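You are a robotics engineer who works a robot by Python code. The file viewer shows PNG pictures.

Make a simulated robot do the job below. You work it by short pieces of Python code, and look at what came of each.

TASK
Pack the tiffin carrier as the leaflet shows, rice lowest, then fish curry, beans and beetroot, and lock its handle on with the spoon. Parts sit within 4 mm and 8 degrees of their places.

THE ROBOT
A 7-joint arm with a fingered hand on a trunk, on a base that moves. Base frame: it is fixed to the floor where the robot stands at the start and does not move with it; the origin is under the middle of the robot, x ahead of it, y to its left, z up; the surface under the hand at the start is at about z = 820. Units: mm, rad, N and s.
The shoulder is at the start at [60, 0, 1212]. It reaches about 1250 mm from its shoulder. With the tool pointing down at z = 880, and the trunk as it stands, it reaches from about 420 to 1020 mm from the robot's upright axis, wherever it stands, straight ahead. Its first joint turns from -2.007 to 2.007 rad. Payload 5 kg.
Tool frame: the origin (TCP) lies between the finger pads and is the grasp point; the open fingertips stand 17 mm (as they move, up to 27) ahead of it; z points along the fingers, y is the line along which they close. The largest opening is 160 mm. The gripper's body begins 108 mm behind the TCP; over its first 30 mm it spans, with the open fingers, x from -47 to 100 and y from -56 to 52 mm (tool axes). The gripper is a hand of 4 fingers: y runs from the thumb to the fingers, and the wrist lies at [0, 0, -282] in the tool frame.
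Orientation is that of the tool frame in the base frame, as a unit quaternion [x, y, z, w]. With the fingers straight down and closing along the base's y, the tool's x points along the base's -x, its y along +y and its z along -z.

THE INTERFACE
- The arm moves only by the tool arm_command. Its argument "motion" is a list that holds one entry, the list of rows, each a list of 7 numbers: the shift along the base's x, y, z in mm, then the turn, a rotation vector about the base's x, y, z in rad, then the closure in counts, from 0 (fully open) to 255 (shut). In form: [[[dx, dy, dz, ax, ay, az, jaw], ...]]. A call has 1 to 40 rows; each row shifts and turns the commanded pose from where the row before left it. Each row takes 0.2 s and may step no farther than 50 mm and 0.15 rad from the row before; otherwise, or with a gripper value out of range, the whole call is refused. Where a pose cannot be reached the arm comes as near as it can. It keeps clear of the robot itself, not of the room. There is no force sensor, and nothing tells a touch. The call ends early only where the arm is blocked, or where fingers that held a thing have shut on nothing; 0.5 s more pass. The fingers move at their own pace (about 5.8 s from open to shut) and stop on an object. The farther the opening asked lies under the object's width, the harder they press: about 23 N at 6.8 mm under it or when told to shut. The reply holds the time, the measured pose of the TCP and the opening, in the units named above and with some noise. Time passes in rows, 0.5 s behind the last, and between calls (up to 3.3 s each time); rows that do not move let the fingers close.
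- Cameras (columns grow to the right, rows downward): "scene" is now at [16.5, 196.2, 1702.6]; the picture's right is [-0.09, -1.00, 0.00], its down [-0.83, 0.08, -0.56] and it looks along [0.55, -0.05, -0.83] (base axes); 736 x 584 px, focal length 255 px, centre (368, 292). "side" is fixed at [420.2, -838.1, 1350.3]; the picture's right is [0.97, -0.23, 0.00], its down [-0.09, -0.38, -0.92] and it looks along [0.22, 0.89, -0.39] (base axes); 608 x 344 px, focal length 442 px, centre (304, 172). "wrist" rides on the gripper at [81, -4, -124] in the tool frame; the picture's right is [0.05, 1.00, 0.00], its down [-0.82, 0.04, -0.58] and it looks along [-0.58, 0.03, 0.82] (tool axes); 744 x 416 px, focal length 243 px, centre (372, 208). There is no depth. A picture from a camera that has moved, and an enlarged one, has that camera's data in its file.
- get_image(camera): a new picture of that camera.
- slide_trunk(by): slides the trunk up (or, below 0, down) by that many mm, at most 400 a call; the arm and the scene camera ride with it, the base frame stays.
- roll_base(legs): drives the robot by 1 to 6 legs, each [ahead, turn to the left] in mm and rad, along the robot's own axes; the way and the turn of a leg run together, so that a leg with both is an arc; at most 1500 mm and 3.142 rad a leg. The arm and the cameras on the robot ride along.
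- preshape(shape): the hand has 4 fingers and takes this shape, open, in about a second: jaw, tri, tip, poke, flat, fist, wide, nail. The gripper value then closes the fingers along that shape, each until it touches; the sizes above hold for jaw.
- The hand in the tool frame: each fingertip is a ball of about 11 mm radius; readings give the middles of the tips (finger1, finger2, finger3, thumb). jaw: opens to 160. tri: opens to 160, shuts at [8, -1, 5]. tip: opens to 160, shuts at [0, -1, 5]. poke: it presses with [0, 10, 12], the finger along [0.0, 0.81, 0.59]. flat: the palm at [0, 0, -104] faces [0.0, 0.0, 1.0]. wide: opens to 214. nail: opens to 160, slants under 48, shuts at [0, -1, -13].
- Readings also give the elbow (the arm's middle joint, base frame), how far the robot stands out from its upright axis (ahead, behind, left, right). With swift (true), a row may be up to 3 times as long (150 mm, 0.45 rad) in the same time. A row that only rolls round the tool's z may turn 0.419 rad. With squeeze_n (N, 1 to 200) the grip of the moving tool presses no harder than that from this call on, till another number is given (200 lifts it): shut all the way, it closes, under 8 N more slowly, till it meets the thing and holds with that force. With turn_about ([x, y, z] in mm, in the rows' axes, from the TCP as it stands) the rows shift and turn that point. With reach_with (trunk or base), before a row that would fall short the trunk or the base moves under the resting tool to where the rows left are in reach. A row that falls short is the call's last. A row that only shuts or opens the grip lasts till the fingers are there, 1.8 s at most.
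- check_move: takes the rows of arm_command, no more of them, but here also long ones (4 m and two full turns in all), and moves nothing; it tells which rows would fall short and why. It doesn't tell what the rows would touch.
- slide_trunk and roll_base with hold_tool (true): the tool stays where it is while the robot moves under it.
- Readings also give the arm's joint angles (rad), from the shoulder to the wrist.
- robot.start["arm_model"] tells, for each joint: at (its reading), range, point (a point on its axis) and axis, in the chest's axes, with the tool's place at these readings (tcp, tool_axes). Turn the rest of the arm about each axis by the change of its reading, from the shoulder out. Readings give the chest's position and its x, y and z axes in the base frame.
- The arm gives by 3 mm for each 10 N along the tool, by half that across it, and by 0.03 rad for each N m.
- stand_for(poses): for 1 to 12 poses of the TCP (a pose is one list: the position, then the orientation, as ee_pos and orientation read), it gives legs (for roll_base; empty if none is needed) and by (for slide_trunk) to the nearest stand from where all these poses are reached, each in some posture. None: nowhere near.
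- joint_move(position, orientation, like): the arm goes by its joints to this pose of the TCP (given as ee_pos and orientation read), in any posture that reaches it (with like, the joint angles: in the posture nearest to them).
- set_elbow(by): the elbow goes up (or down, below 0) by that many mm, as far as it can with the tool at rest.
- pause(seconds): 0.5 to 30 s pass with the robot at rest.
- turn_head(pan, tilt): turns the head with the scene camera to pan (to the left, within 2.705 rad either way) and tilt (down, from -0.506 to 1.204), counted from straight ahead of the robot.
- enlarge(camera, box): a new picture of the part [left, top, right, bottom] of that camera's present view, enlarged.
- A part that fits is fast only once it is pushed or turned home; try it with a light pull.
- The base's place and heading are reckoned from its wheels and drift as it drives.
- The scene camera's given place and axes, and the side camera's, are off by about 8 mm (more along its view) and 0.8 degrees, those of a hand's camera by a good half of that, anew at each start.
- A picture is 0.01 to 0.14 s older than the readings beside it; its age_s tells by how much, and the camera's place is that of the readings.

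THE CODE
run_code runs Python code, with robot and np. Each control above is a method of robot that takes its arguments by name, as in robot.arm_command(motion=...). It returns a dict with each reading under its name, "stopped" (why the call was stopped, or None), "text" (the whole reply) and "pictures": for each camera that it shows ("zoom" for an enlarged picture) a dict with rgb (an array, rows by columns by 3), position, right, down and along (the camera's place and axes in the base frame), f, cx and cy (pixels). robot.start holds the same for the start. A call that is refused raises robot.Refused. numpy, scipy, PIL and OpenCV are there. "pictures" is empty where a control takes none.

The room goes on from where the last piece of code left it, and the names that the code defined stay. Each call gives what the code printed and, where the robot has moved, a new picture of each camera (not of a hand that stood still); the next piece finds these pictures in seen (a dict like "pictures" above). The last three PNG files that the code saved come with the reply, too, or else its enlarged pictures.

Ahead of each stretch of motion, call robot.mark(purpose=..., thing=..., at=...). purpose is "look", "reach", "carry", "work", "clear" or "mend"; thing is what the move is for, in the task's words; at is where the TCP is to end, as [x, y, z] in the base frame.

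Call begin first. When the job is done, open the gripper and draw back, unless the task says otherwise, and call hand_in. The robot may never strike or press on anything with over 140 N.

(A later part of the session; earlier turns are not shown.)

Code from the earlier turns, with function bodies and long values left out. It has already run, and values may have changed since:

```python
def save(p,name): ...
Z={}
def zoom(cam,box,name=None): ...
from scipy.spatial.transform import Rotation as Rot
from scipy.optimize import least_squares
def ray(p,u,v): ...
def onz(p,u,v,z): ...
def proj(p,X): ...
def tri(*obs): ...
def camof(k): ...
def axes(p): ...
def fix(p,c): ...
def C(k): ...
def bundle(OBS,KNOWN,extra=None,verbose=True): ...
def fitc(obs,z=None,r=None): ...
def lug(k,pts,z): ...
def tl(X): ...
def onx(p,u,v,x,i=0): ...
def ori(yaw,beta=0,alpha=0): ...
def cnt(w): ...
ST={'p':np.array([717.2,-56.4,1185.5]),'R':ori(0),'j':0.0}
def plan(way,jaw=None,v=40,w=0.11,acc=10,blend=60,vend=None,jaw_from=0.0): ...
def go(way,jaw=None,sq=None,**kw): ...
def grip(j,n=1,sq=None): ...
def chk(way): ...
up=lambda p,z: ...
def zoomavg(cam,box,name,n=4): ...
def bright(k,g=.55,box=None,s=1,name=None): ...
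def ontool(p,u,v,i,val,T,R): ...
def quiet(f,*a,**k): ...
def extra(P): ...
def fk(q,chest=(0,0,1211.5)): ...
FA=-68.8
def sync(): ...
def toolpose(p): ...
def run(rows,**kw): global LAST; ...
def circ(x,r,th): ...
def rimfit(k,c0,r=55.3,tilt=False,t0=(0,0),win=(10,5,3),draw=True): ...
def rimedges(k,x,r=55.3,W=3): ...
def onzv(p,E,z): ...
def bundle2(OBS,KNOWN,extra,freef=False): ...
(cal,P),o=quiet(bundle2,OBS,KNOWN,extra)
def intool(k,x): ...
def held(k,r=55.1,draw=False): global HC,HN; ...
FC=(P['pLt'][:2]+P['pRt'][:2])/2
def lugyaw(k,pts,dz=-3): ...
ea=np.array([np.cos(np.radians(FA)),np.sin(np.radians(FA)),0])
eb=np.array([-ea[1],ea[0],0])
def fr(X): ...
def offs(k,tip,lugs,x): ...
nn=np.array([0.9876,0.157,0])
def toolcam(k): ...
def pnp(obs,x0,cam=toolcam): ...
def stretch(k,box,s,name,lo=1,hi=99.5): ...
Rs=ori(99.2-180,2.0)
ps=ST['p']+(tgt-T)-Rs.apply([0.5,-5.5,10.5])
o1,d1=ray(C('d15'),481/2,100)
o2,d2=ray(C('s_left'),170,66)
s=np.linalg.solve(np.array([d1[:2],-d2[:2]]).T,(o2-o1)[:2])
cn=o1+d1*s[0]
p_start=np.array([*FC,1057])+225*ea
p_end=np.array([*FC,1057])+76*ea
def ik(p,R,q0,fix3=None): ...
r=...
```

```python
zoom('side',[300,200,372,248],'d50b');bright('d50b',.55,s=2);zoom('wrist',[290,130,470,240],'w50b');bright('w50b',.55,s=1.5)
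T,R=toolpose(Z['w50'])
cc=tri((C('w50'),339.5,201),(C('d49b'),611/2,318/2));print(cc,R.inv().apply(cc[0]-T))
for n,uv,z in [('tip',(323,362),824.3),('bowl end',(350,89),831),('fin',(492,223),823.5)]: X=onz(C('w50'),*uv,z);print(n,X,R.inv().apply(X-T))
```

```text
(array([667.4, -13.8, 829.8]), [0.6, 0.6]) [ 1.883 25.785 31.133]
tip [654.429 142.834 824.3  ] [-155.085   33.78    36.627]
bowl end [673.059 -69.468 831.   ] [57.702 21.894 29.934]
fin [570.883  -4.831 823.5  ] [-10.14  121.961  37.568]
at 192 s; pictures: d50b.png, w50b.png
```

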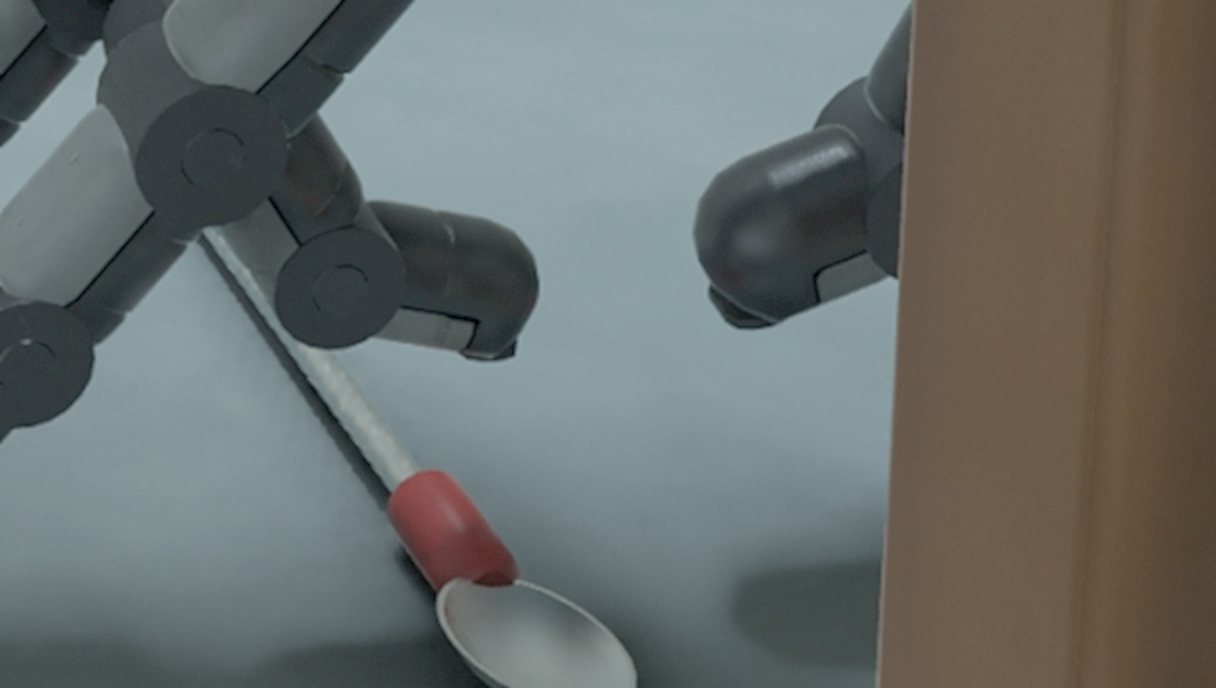

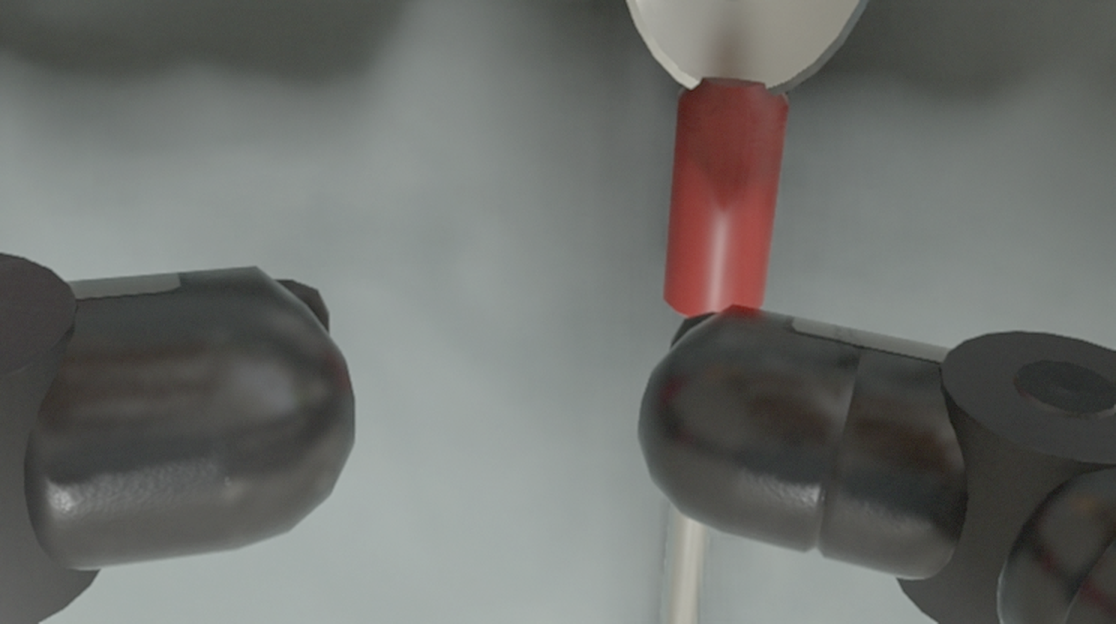

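```python
Rs=ori(-267,0);usp=np.array([np.cos(np.radians(94.7)),np.sin(np.radians(94.7)),0])
ps=ST['p']+(cc[0]+2*usp-T)-Rs.apply([0.5,-1.5,0]);ps[2]=822.0;print(ps)
robot.mark(purpose='reach',thing='spoon',at=ps.round().tolist())
r=go([(up(ps,848),Rs),(ps,Rs)],jaw=cnt(23),v=10,acc=5,vend=2.5,blend=9)
zoom('side',[265,200,365,270],'d51');bright('d51',.55,s=2);zoom('wrist',[200,60,560,340],'w51');bright('w51',.6)
```

```text
[668.555  -9.289 822.   ]
9 rows; t 194.4 pos [665.3  -9.4 821.2] [666.2, -11.2, 820.5] err [-3.3 -0.1 -0.8] [ 0.01  0.04 -0.02] w 22.9 tips [[29.7, 123.7, -15.9], [0.2, 22.5, -11.9], [-29.4, 122.5, -11.5], [0.2, -25.0, -13.7]] q [-0.621, 1.072, -0.831, 1.936, 1.218, 0.763, 2.126]
at 194 s; pictures: scene, wrist, side, d51.png, w51.png
```

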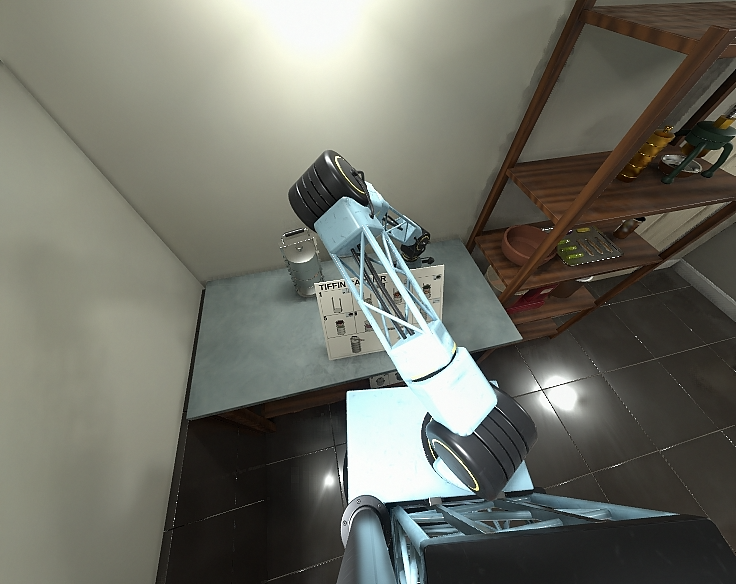

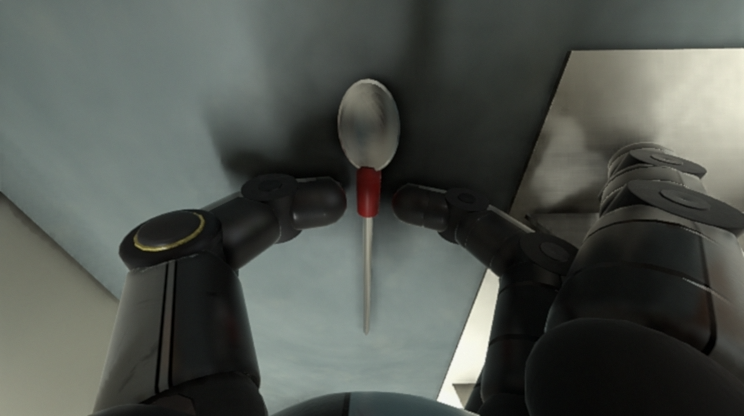

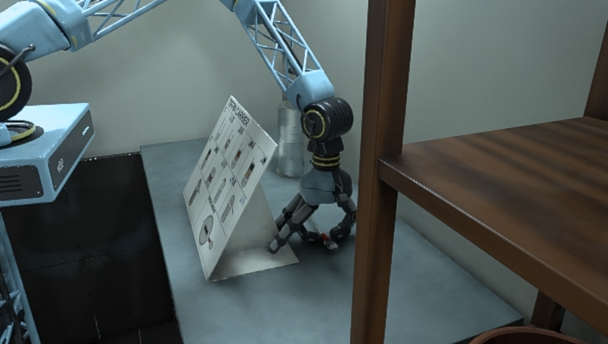

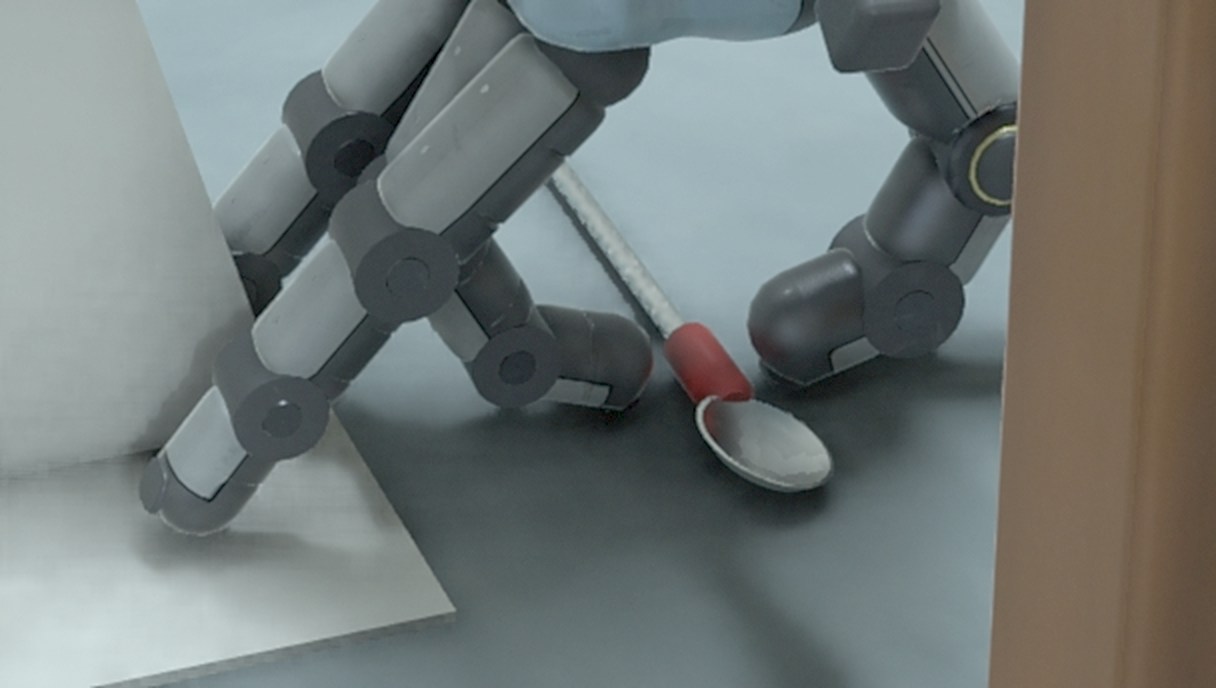

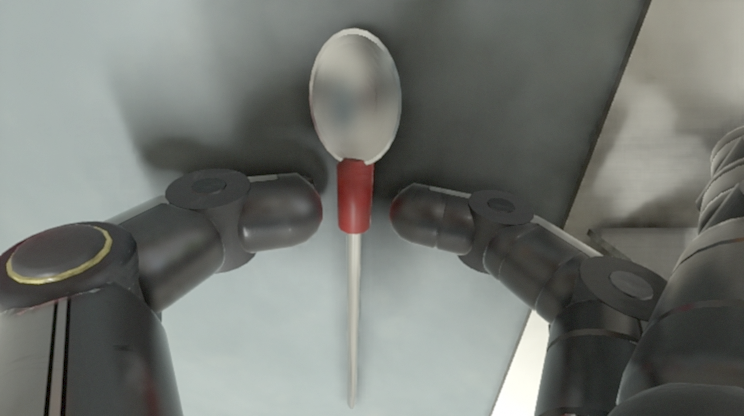

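```python
Rs=ori(-267,2.2);ps=ps+[0,0,-1.6]
rv=(Rs*ST['R'].inv()).as_rotvec()
r=run([[0,0,-1.6,*map(float,rv),ST['j']],[0,0,0,0,0,0,255]],squeeze_n=6)
zoom('side',[290,205,362,265],'d52');bright('d52',.55,s=2)
robot.mark(purpose='carry',thing='spoon',at=[718,324,1060])
r=run([[0,0,4,0,0,0,255],[0,0,7,0,0,0,255]])
zoom('side',[290,200,362,260],'d53');bright('d53',.55,s=2);zoom('wrist',[200,60,560,360],'w53');bright('w53',.6)
```

```text
2 rows; t 196.1 pos [666.9 -11.  821.2] [665.1, -9.3, 820.5] err [-1.6 -1.7  0.8] [-0.18  0.28  0.05] w 6.7 tips [[29.3, 116.7, -7.5], [-0.2, 12.2, -12.8], [-30.5, 116.2, -6.7], [-0.6, -18.1, -13.8]] q [-0.625, 1.093, -0.845, 1.904, 1.168, 0.808, 2.178]
2 rows; t 197.0 pos [666.1  -9.9 830.2] [666.2, -9.7, 829.6] err [-2.5 -0.6 -1.2] [-0.16  0.09  0.03] w 6.1 tips [[30.3, 101.2, 2.0], [-0.4, 11.1, -11.8], [-30.4, 107.6, -1.2], [-0.6, -18.1, -13.8]] q [-0.632, 1.077, -0.855, 1.909, 1.155, 0.812, 2.187]
at 197 s; pictures: scene, wrist, side, d52.png, d53.png, w53.png
```

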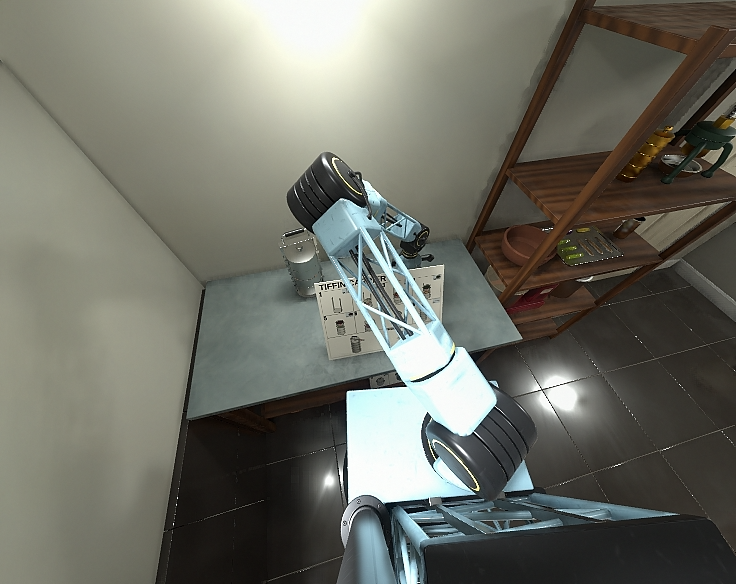

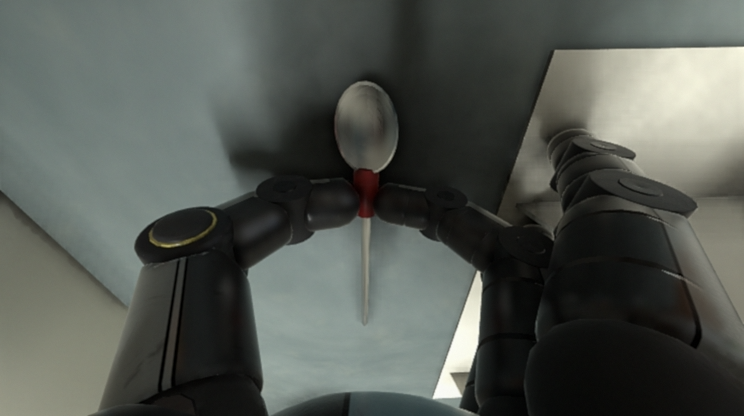

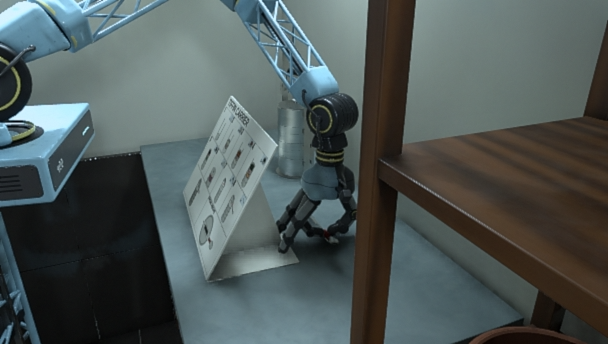

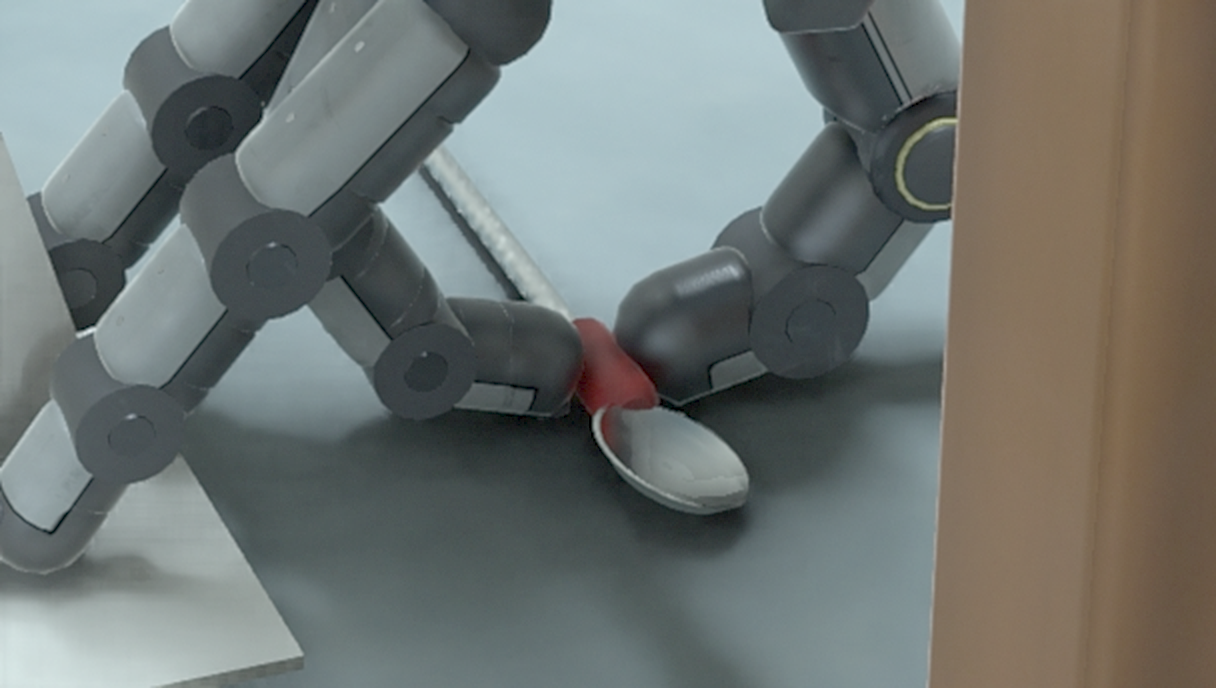

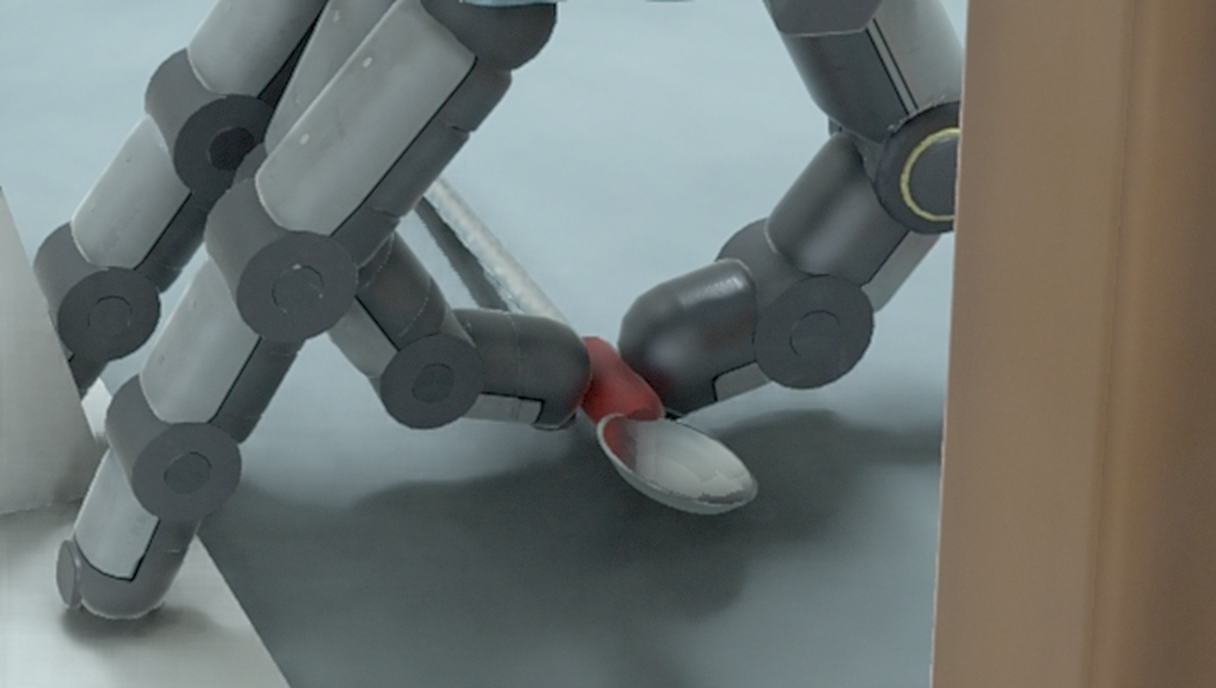

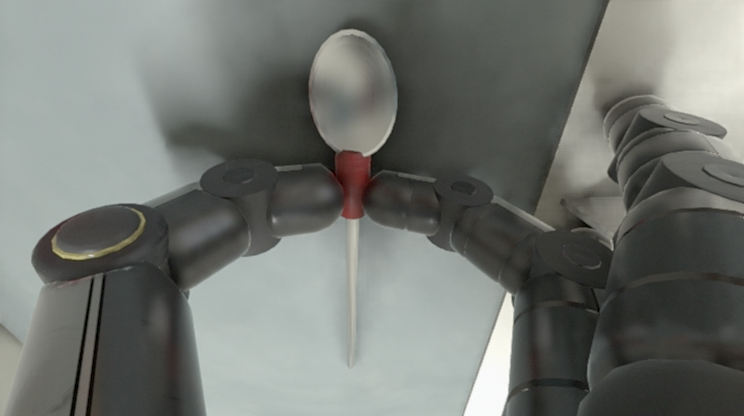

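```python
zoom('wrist',[305,280,429,350],'w53t');bright('w53t',.8,s=1.5);zoom('side',[280,185,352,245],'d53t');bright('d53t',.6,s=2)
T,R=toolpose(Z['w53']);T1,R1=toolpose(Z['w51'])
a=onz(C('w51'),353,408,824.3);print(a,R1.inv().apply(a-T1));b=onz(C('w53'),352,368,824.3);print(b,R.inv().apply(b-T))
```

```text
[653.654 143.151 824.3  ] [-152.956    3.692   -3.033]
[655.867 142.368 824.3  ] [-152.641    1.962    5.529]
at 197 s; pictures: w53t.png, d53t.png
```

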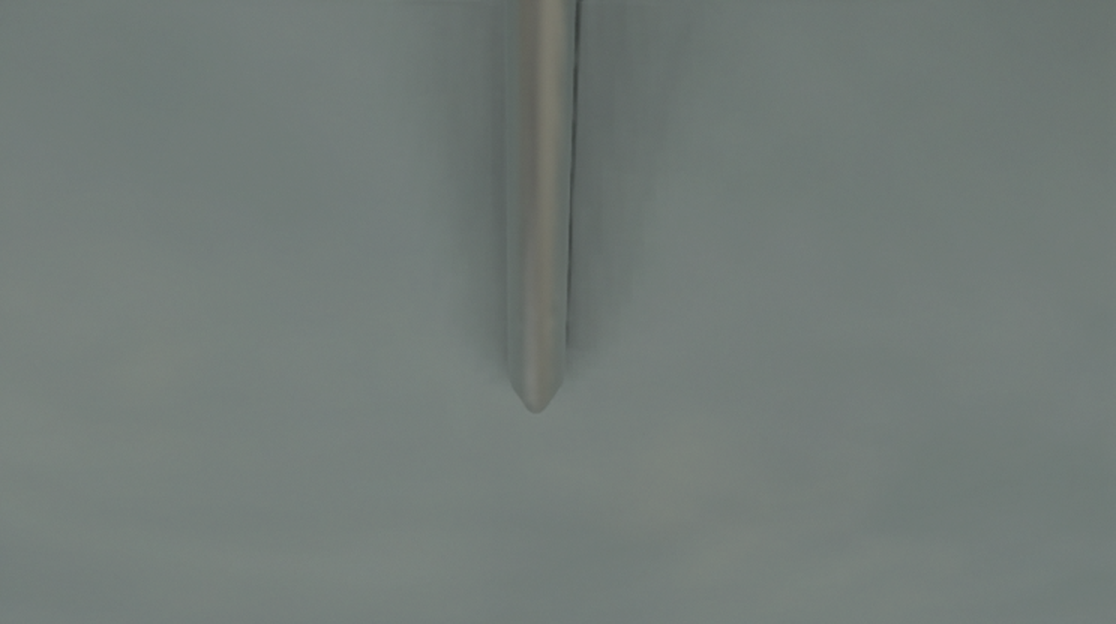

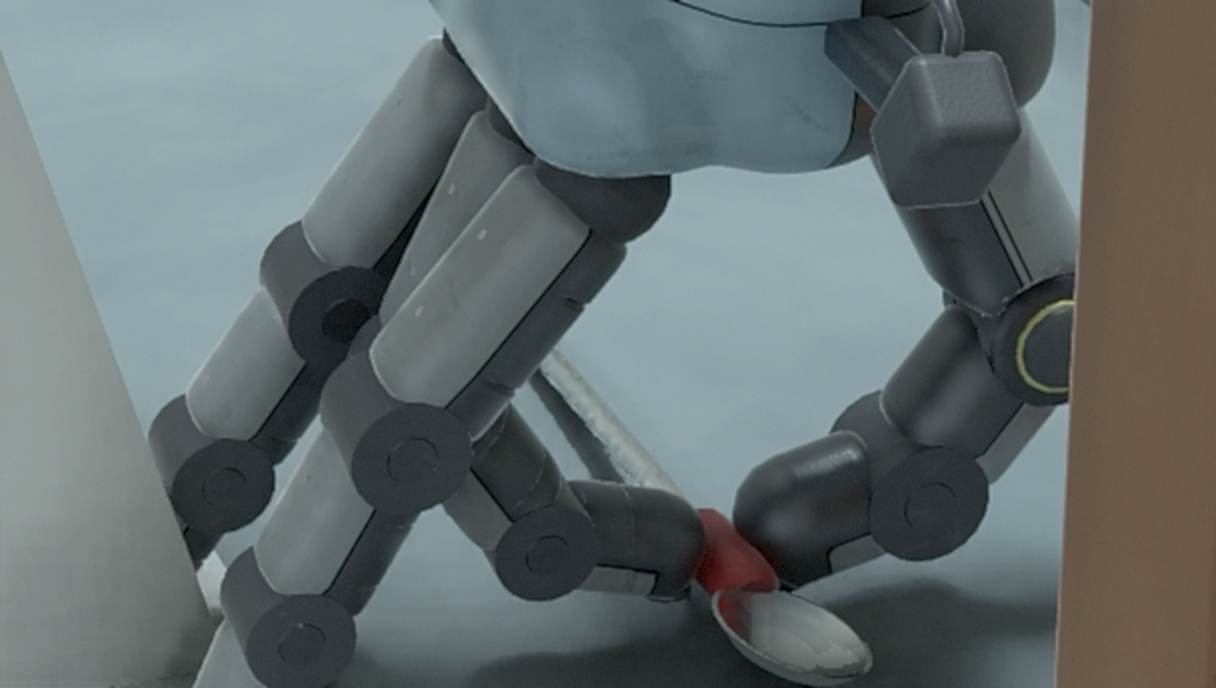

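```python
r=run([[0,0,0,0,0,0,255]]*3+[[2,0.3,4,0,0,0,255],[3,0.5,6,0,0,0,255]],squeeze_n=14)
zoom('side',[280,185,362,260],'d54');bright('d54',.55,s=2);zoom('wrist',[200,60,560,360],'w54');bright('w54',.6);zoom('wrist',[305,280,429,350],'w54t')
```

```text
5 rows; t 198.4 pos [670.3  -9.8 840.8] [670.3, -8.6, 840.0] err [-3.2 -1.3 -0.6] [-0.2  -0.08 -0.15] w 3.0 tips [[30.2, 95.8, 3.6], [-0.3, 11.3, -10.8], [-29.9, 107.6, -1.4], [0.4, -16.9, -14.4]] q [-0.644, 1.073, -0.878, 1.904, 1.148, 0.833, 2.194]
at 198 s; pictures: scene, wrist, side, d54.png, w54.png, w54t.png
```

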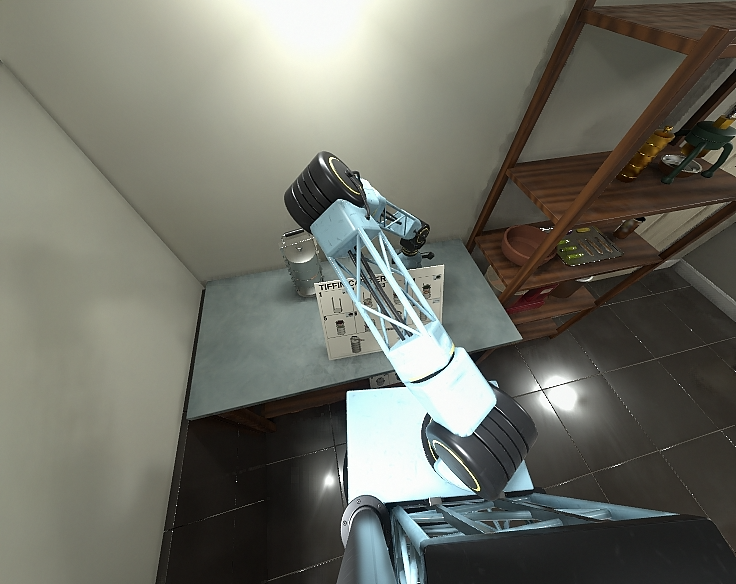

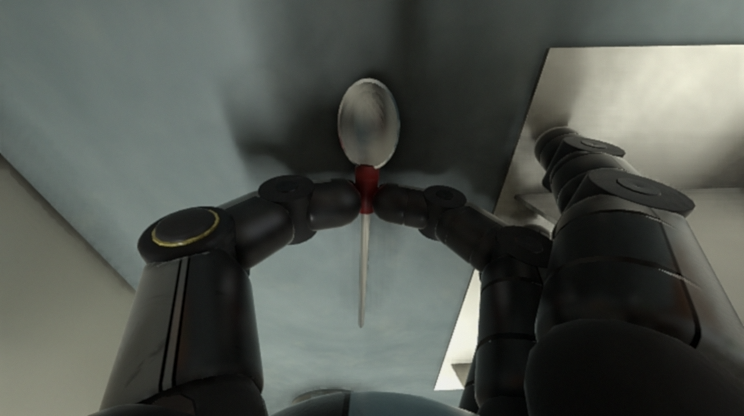

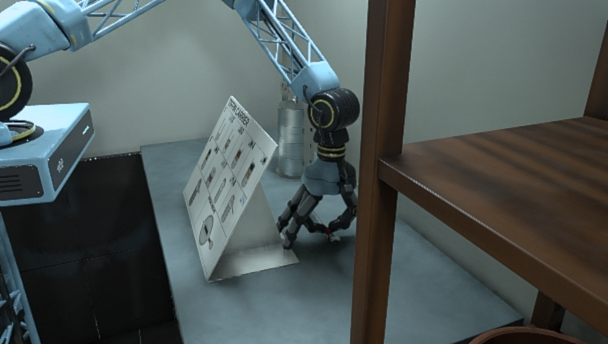

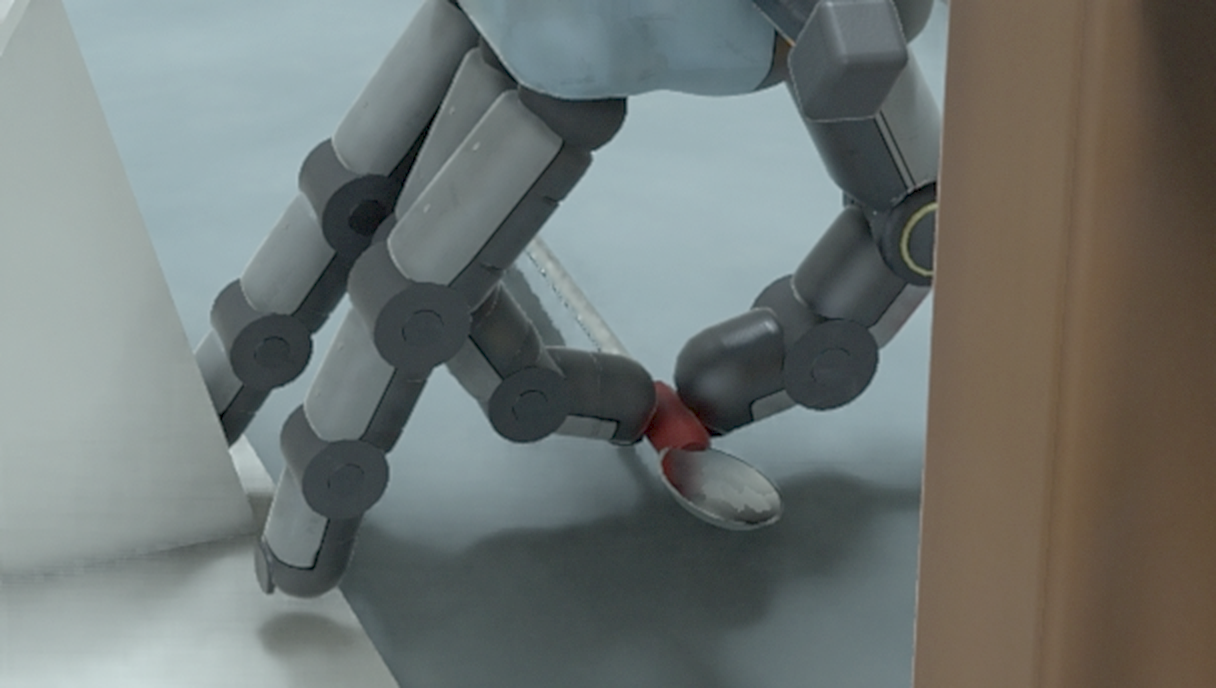

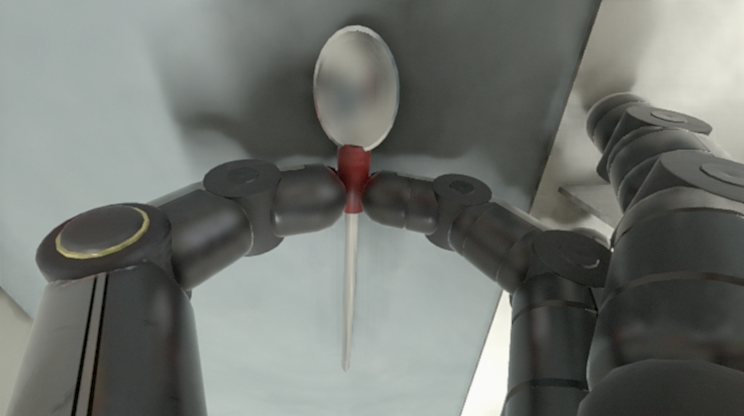

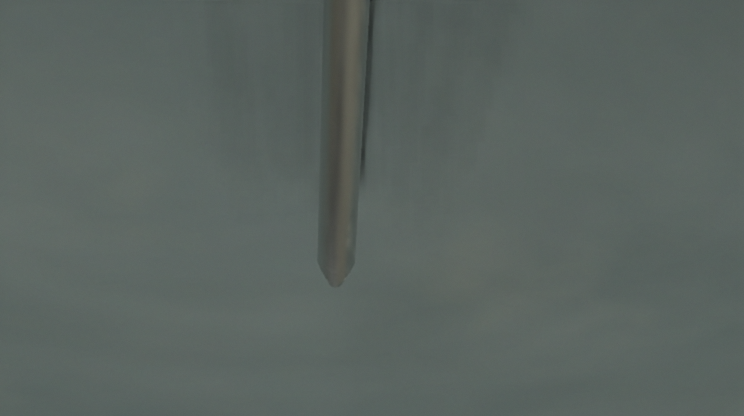

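```python
r=robot.pause(seconds=1.5);print(r['gripper_width'],r['fingertips'])
zoom('wrist',[305,280,429,350],'w55t');bright('w55t',.8);zoom('wrist',[235,70,503,220],'w55b');bright('w55b',.6,s=1.5);zoom('side',[290,205,372,253],'d55');bright('d55',.55,s=2)
```

```text
3.0 [[30.0, 93.4, 4.5], [-0.3, 11.3, -10.8], [-29.4, 101.0, 2.0], [0.4, -16.9, -14.4]]
at 200 s; pictures: scene, wrist, side, w55t.png, w55b.png, d55.png
```

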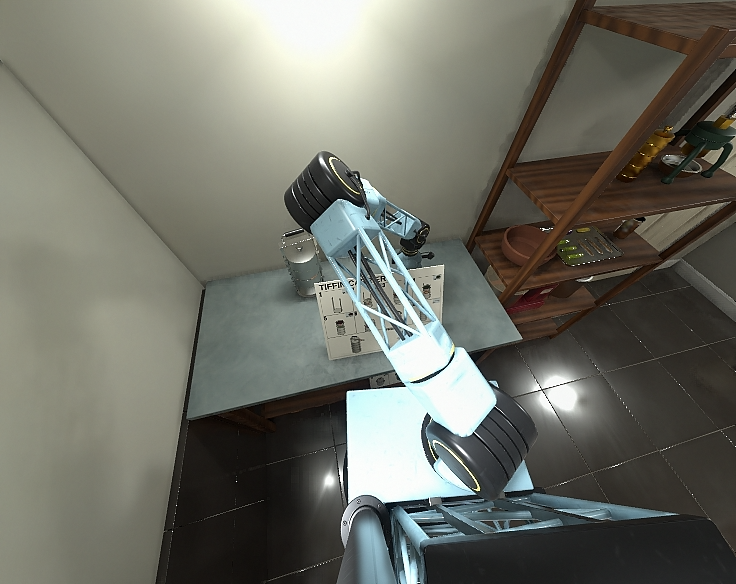

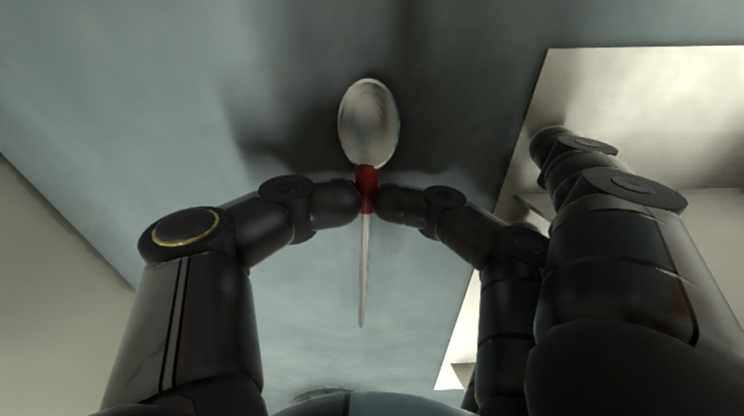

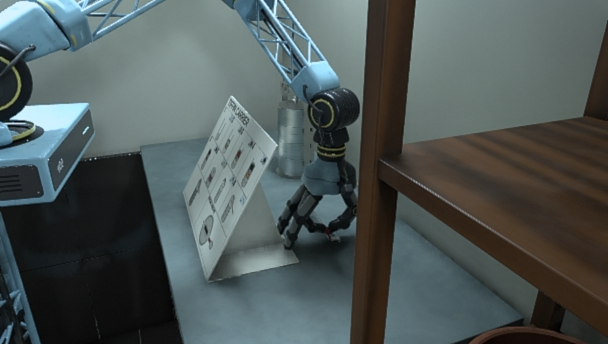

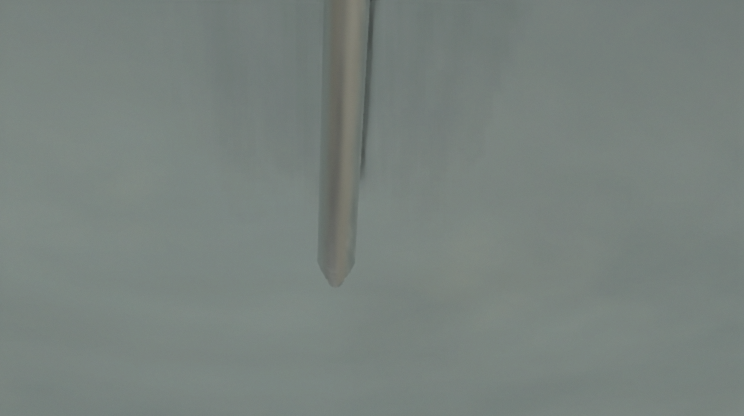

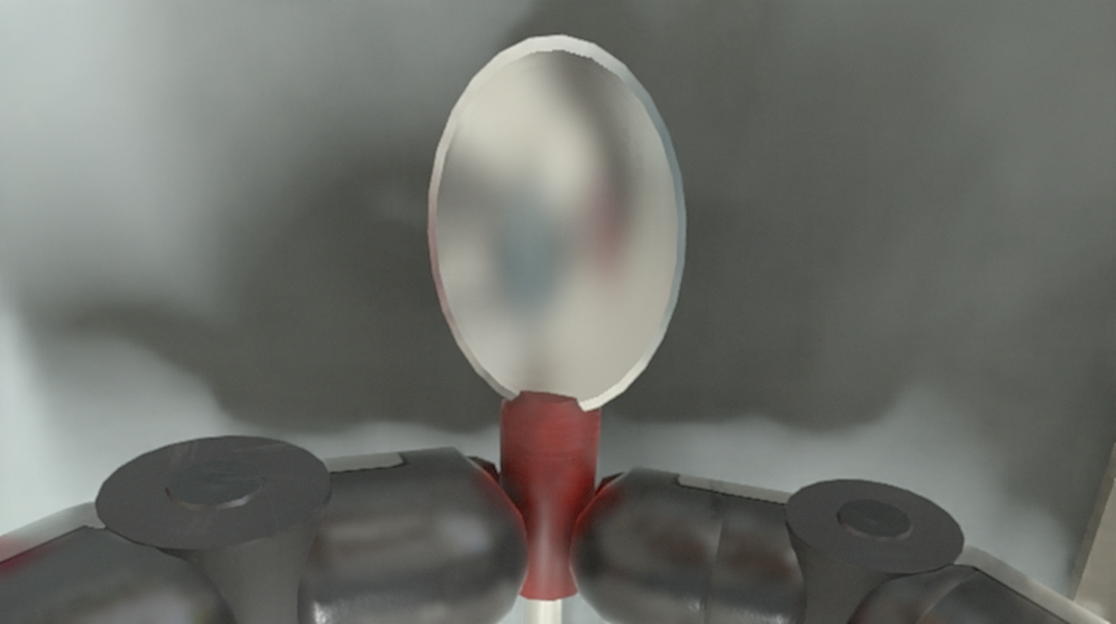

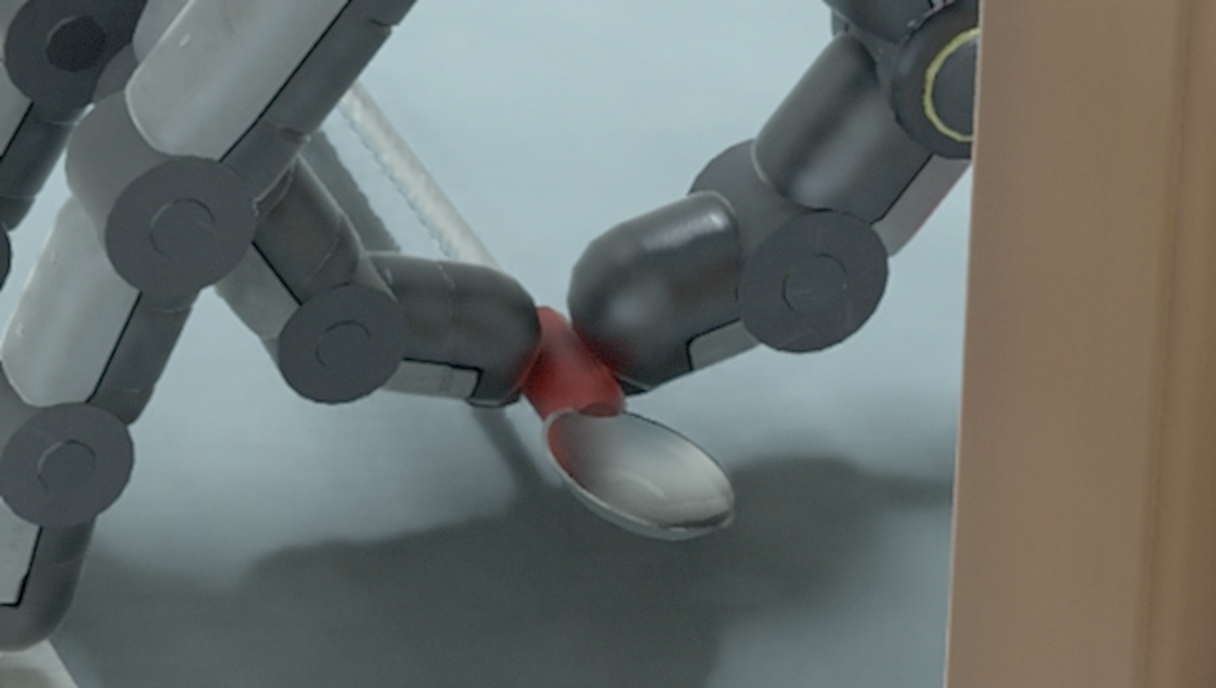

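```python
def sframe(az,el,roll):
    return Rot.from_euler('ZYX',[az,-el,roll],degrees=True)   # x: toward tip, z: up
def spoonfit(rims,pts,x0,dims=None):
    def res(x):
        R=sframe(*x[3:6]);a,b,sc,hz,tl_=dims if dims is not None else x[6:];o=[]
        for k,s,E in rims:
            c=C(k)
            for u,v in E:
                p,d=ray(c,u/s,v/s);p=R.inv().apply(p-x[:3]);d=R.inv().apply(d);X=p+d*(hz-p[2])/d[2];o.append((np.hypot((X[0]-sc)/a,X[1]/b)-1)*17)
        for k,s,uv,sv in pts:
            c=C(k);p,d=ray(c,uv[0]/s,uv[1]/s)
            if sv is None: n=np.cross(d,R.apply([1,0,0]));o.append(2*(x[:3]-p)@n/np.linalg.norm(n))
            else: X=x[:3]+R.apply([tl_ if sv=='tip' else sv,0,0])-p;o+=list(2*(X-d*(X@d)))
        return o
    so=least_squares(res,list(x0)+([] if dims is not None else [22,14.75,-48,0,143]));print(so.x.round(2),np.abs(so.fun).max().round(2));return so.x
x_0=spoonfit([('w45b',1.5,[(495,307),(440,335),(400,395),(384,465),(397,540),(435,583),(495,598),(560,572),(607,510),(626,430),(615,370),(585,325)]),('d45',2,[(596,470),(603,497),(635,527),(680,539),(720,529),(737,500),(725,470),(690,448),(655,440)])],[('w45b',1.5,(596,81),0),('w45',1,(416,0),None),('w_spoon',1,(697,135),'tip'),('d_leaf',1,(510,36),'tip'),('d45',2,(602,417),None)],[662.6,.9,829,99,-1.8,0])
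DIM=x_0[6:]
xs=spoonfit([('w55b',1.5,[(555,35),(480,70),(440,145),(428,215),(440,300),(475,370),(510,399),(600,408),(650,365),(680,285),(686,220),(672,140),(625,65)]),('d55',2,[(546,425),(552,455),(585,492),(630,520),(675,532),(715,527),(733,502),(722,470),(685,435),(640,414)])],[('w55t',1,(335,287),'tip'),('w55b',1.5,(550,440),None),('w55b',1.5,(544,615),None),('d55',2,(350,95),None),('d55',2,(465,250),None),('d55',2,(575,385),None)],[671,0,845,93,-4,15],DIM)
T,R=toolpose(Z['w55b']);SP=R.inv().apply(xs[:3]-T);SR=R.inv()*sframe(*xs[3:6]);print(SP,SR.apply([1,0,0]),SP+SR.apply([DIM[4],0,0]))
```

```text
[662.85   0.28 829.22  98.93  -2.13  -5.04  21.38  14.44 -47.62  -0.2
 144.2 ] 1.17
[672.99   1.83 844.12  93.53  -3.54  12.34] 2.37
[-11.381  -3.06   -3.641] [-0.998  0.009  0.058] [-155.328   -1.72     4.778]
at 200 s; pictures: none, as the robot has not moved
```

```python
TL=DIM[4]
HOLE=np.array([*FC,1068.2])+62.4*ea+0.2*eb
def spose(tip,az=FA+180,el=0,roll=-1):
    Rw=sframe(az,el,roll)*SR.inv();return np.array(tip)-Rw.apply(SP+SR.apply([TL,0,0])),Rw
p1,R1=spose(HOLE+55*ea);p2,R2=spose(HOLE+12*ea);print(p1,p2,[(p1+R1.apply(v))@nn for v in [(106,-14,-144),(15,-78,-65),(0,-70,-282),(70,0,-5)]])
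robot.mark(purpose='carry',thing='spoon',at=p2.round().tolist())
r=go([(np.array([705,5,900]),ori(-265,1)),(p1,R1),(p2,R2)],v=24,w=.06,acc=4,vend=4,blend=[40,30])
print(r['elbow'])
zoom('side',[262,60,352,120],'d56');bright('d56',.7,s=2);zoom('wrist',[300,290,424,360],'w56');bright('w56',.8,s=1.5);zoom('scene',[265,200,385,285],'s56');bright('s56',.7,s=1.5)
```

```text
[ 787.094  139.571 1063.369] [ 771.544  179.661 1063.369] [np.float64(809.7220903374821), np.float64(865.875891142884), np.float64(816.5602614542379), np.float64(813.2395591787762)]
20 rows; t 204.3 pos [ 771.3  177.9 1062.4] [769.6, 179.3, 1061.1] err [-0.2 -1.8 -0.9] [ 0.13 -0.38 -0.26] w 3.0 tips [[30.0, 93.4, 4.5], [-0.3, 11.3, -10.8], [-30.2, 99.5, 3.0], [0.4, -16.9, -14.4]] q [-0.89, 0.815, -1.002, 1.728, 1.002, 0.958, 2.274]
[327.1, 271.3, 1537.1]
at 204 s; pictures: scene, wrist, side, d56.png, w56.png, s56.png
```

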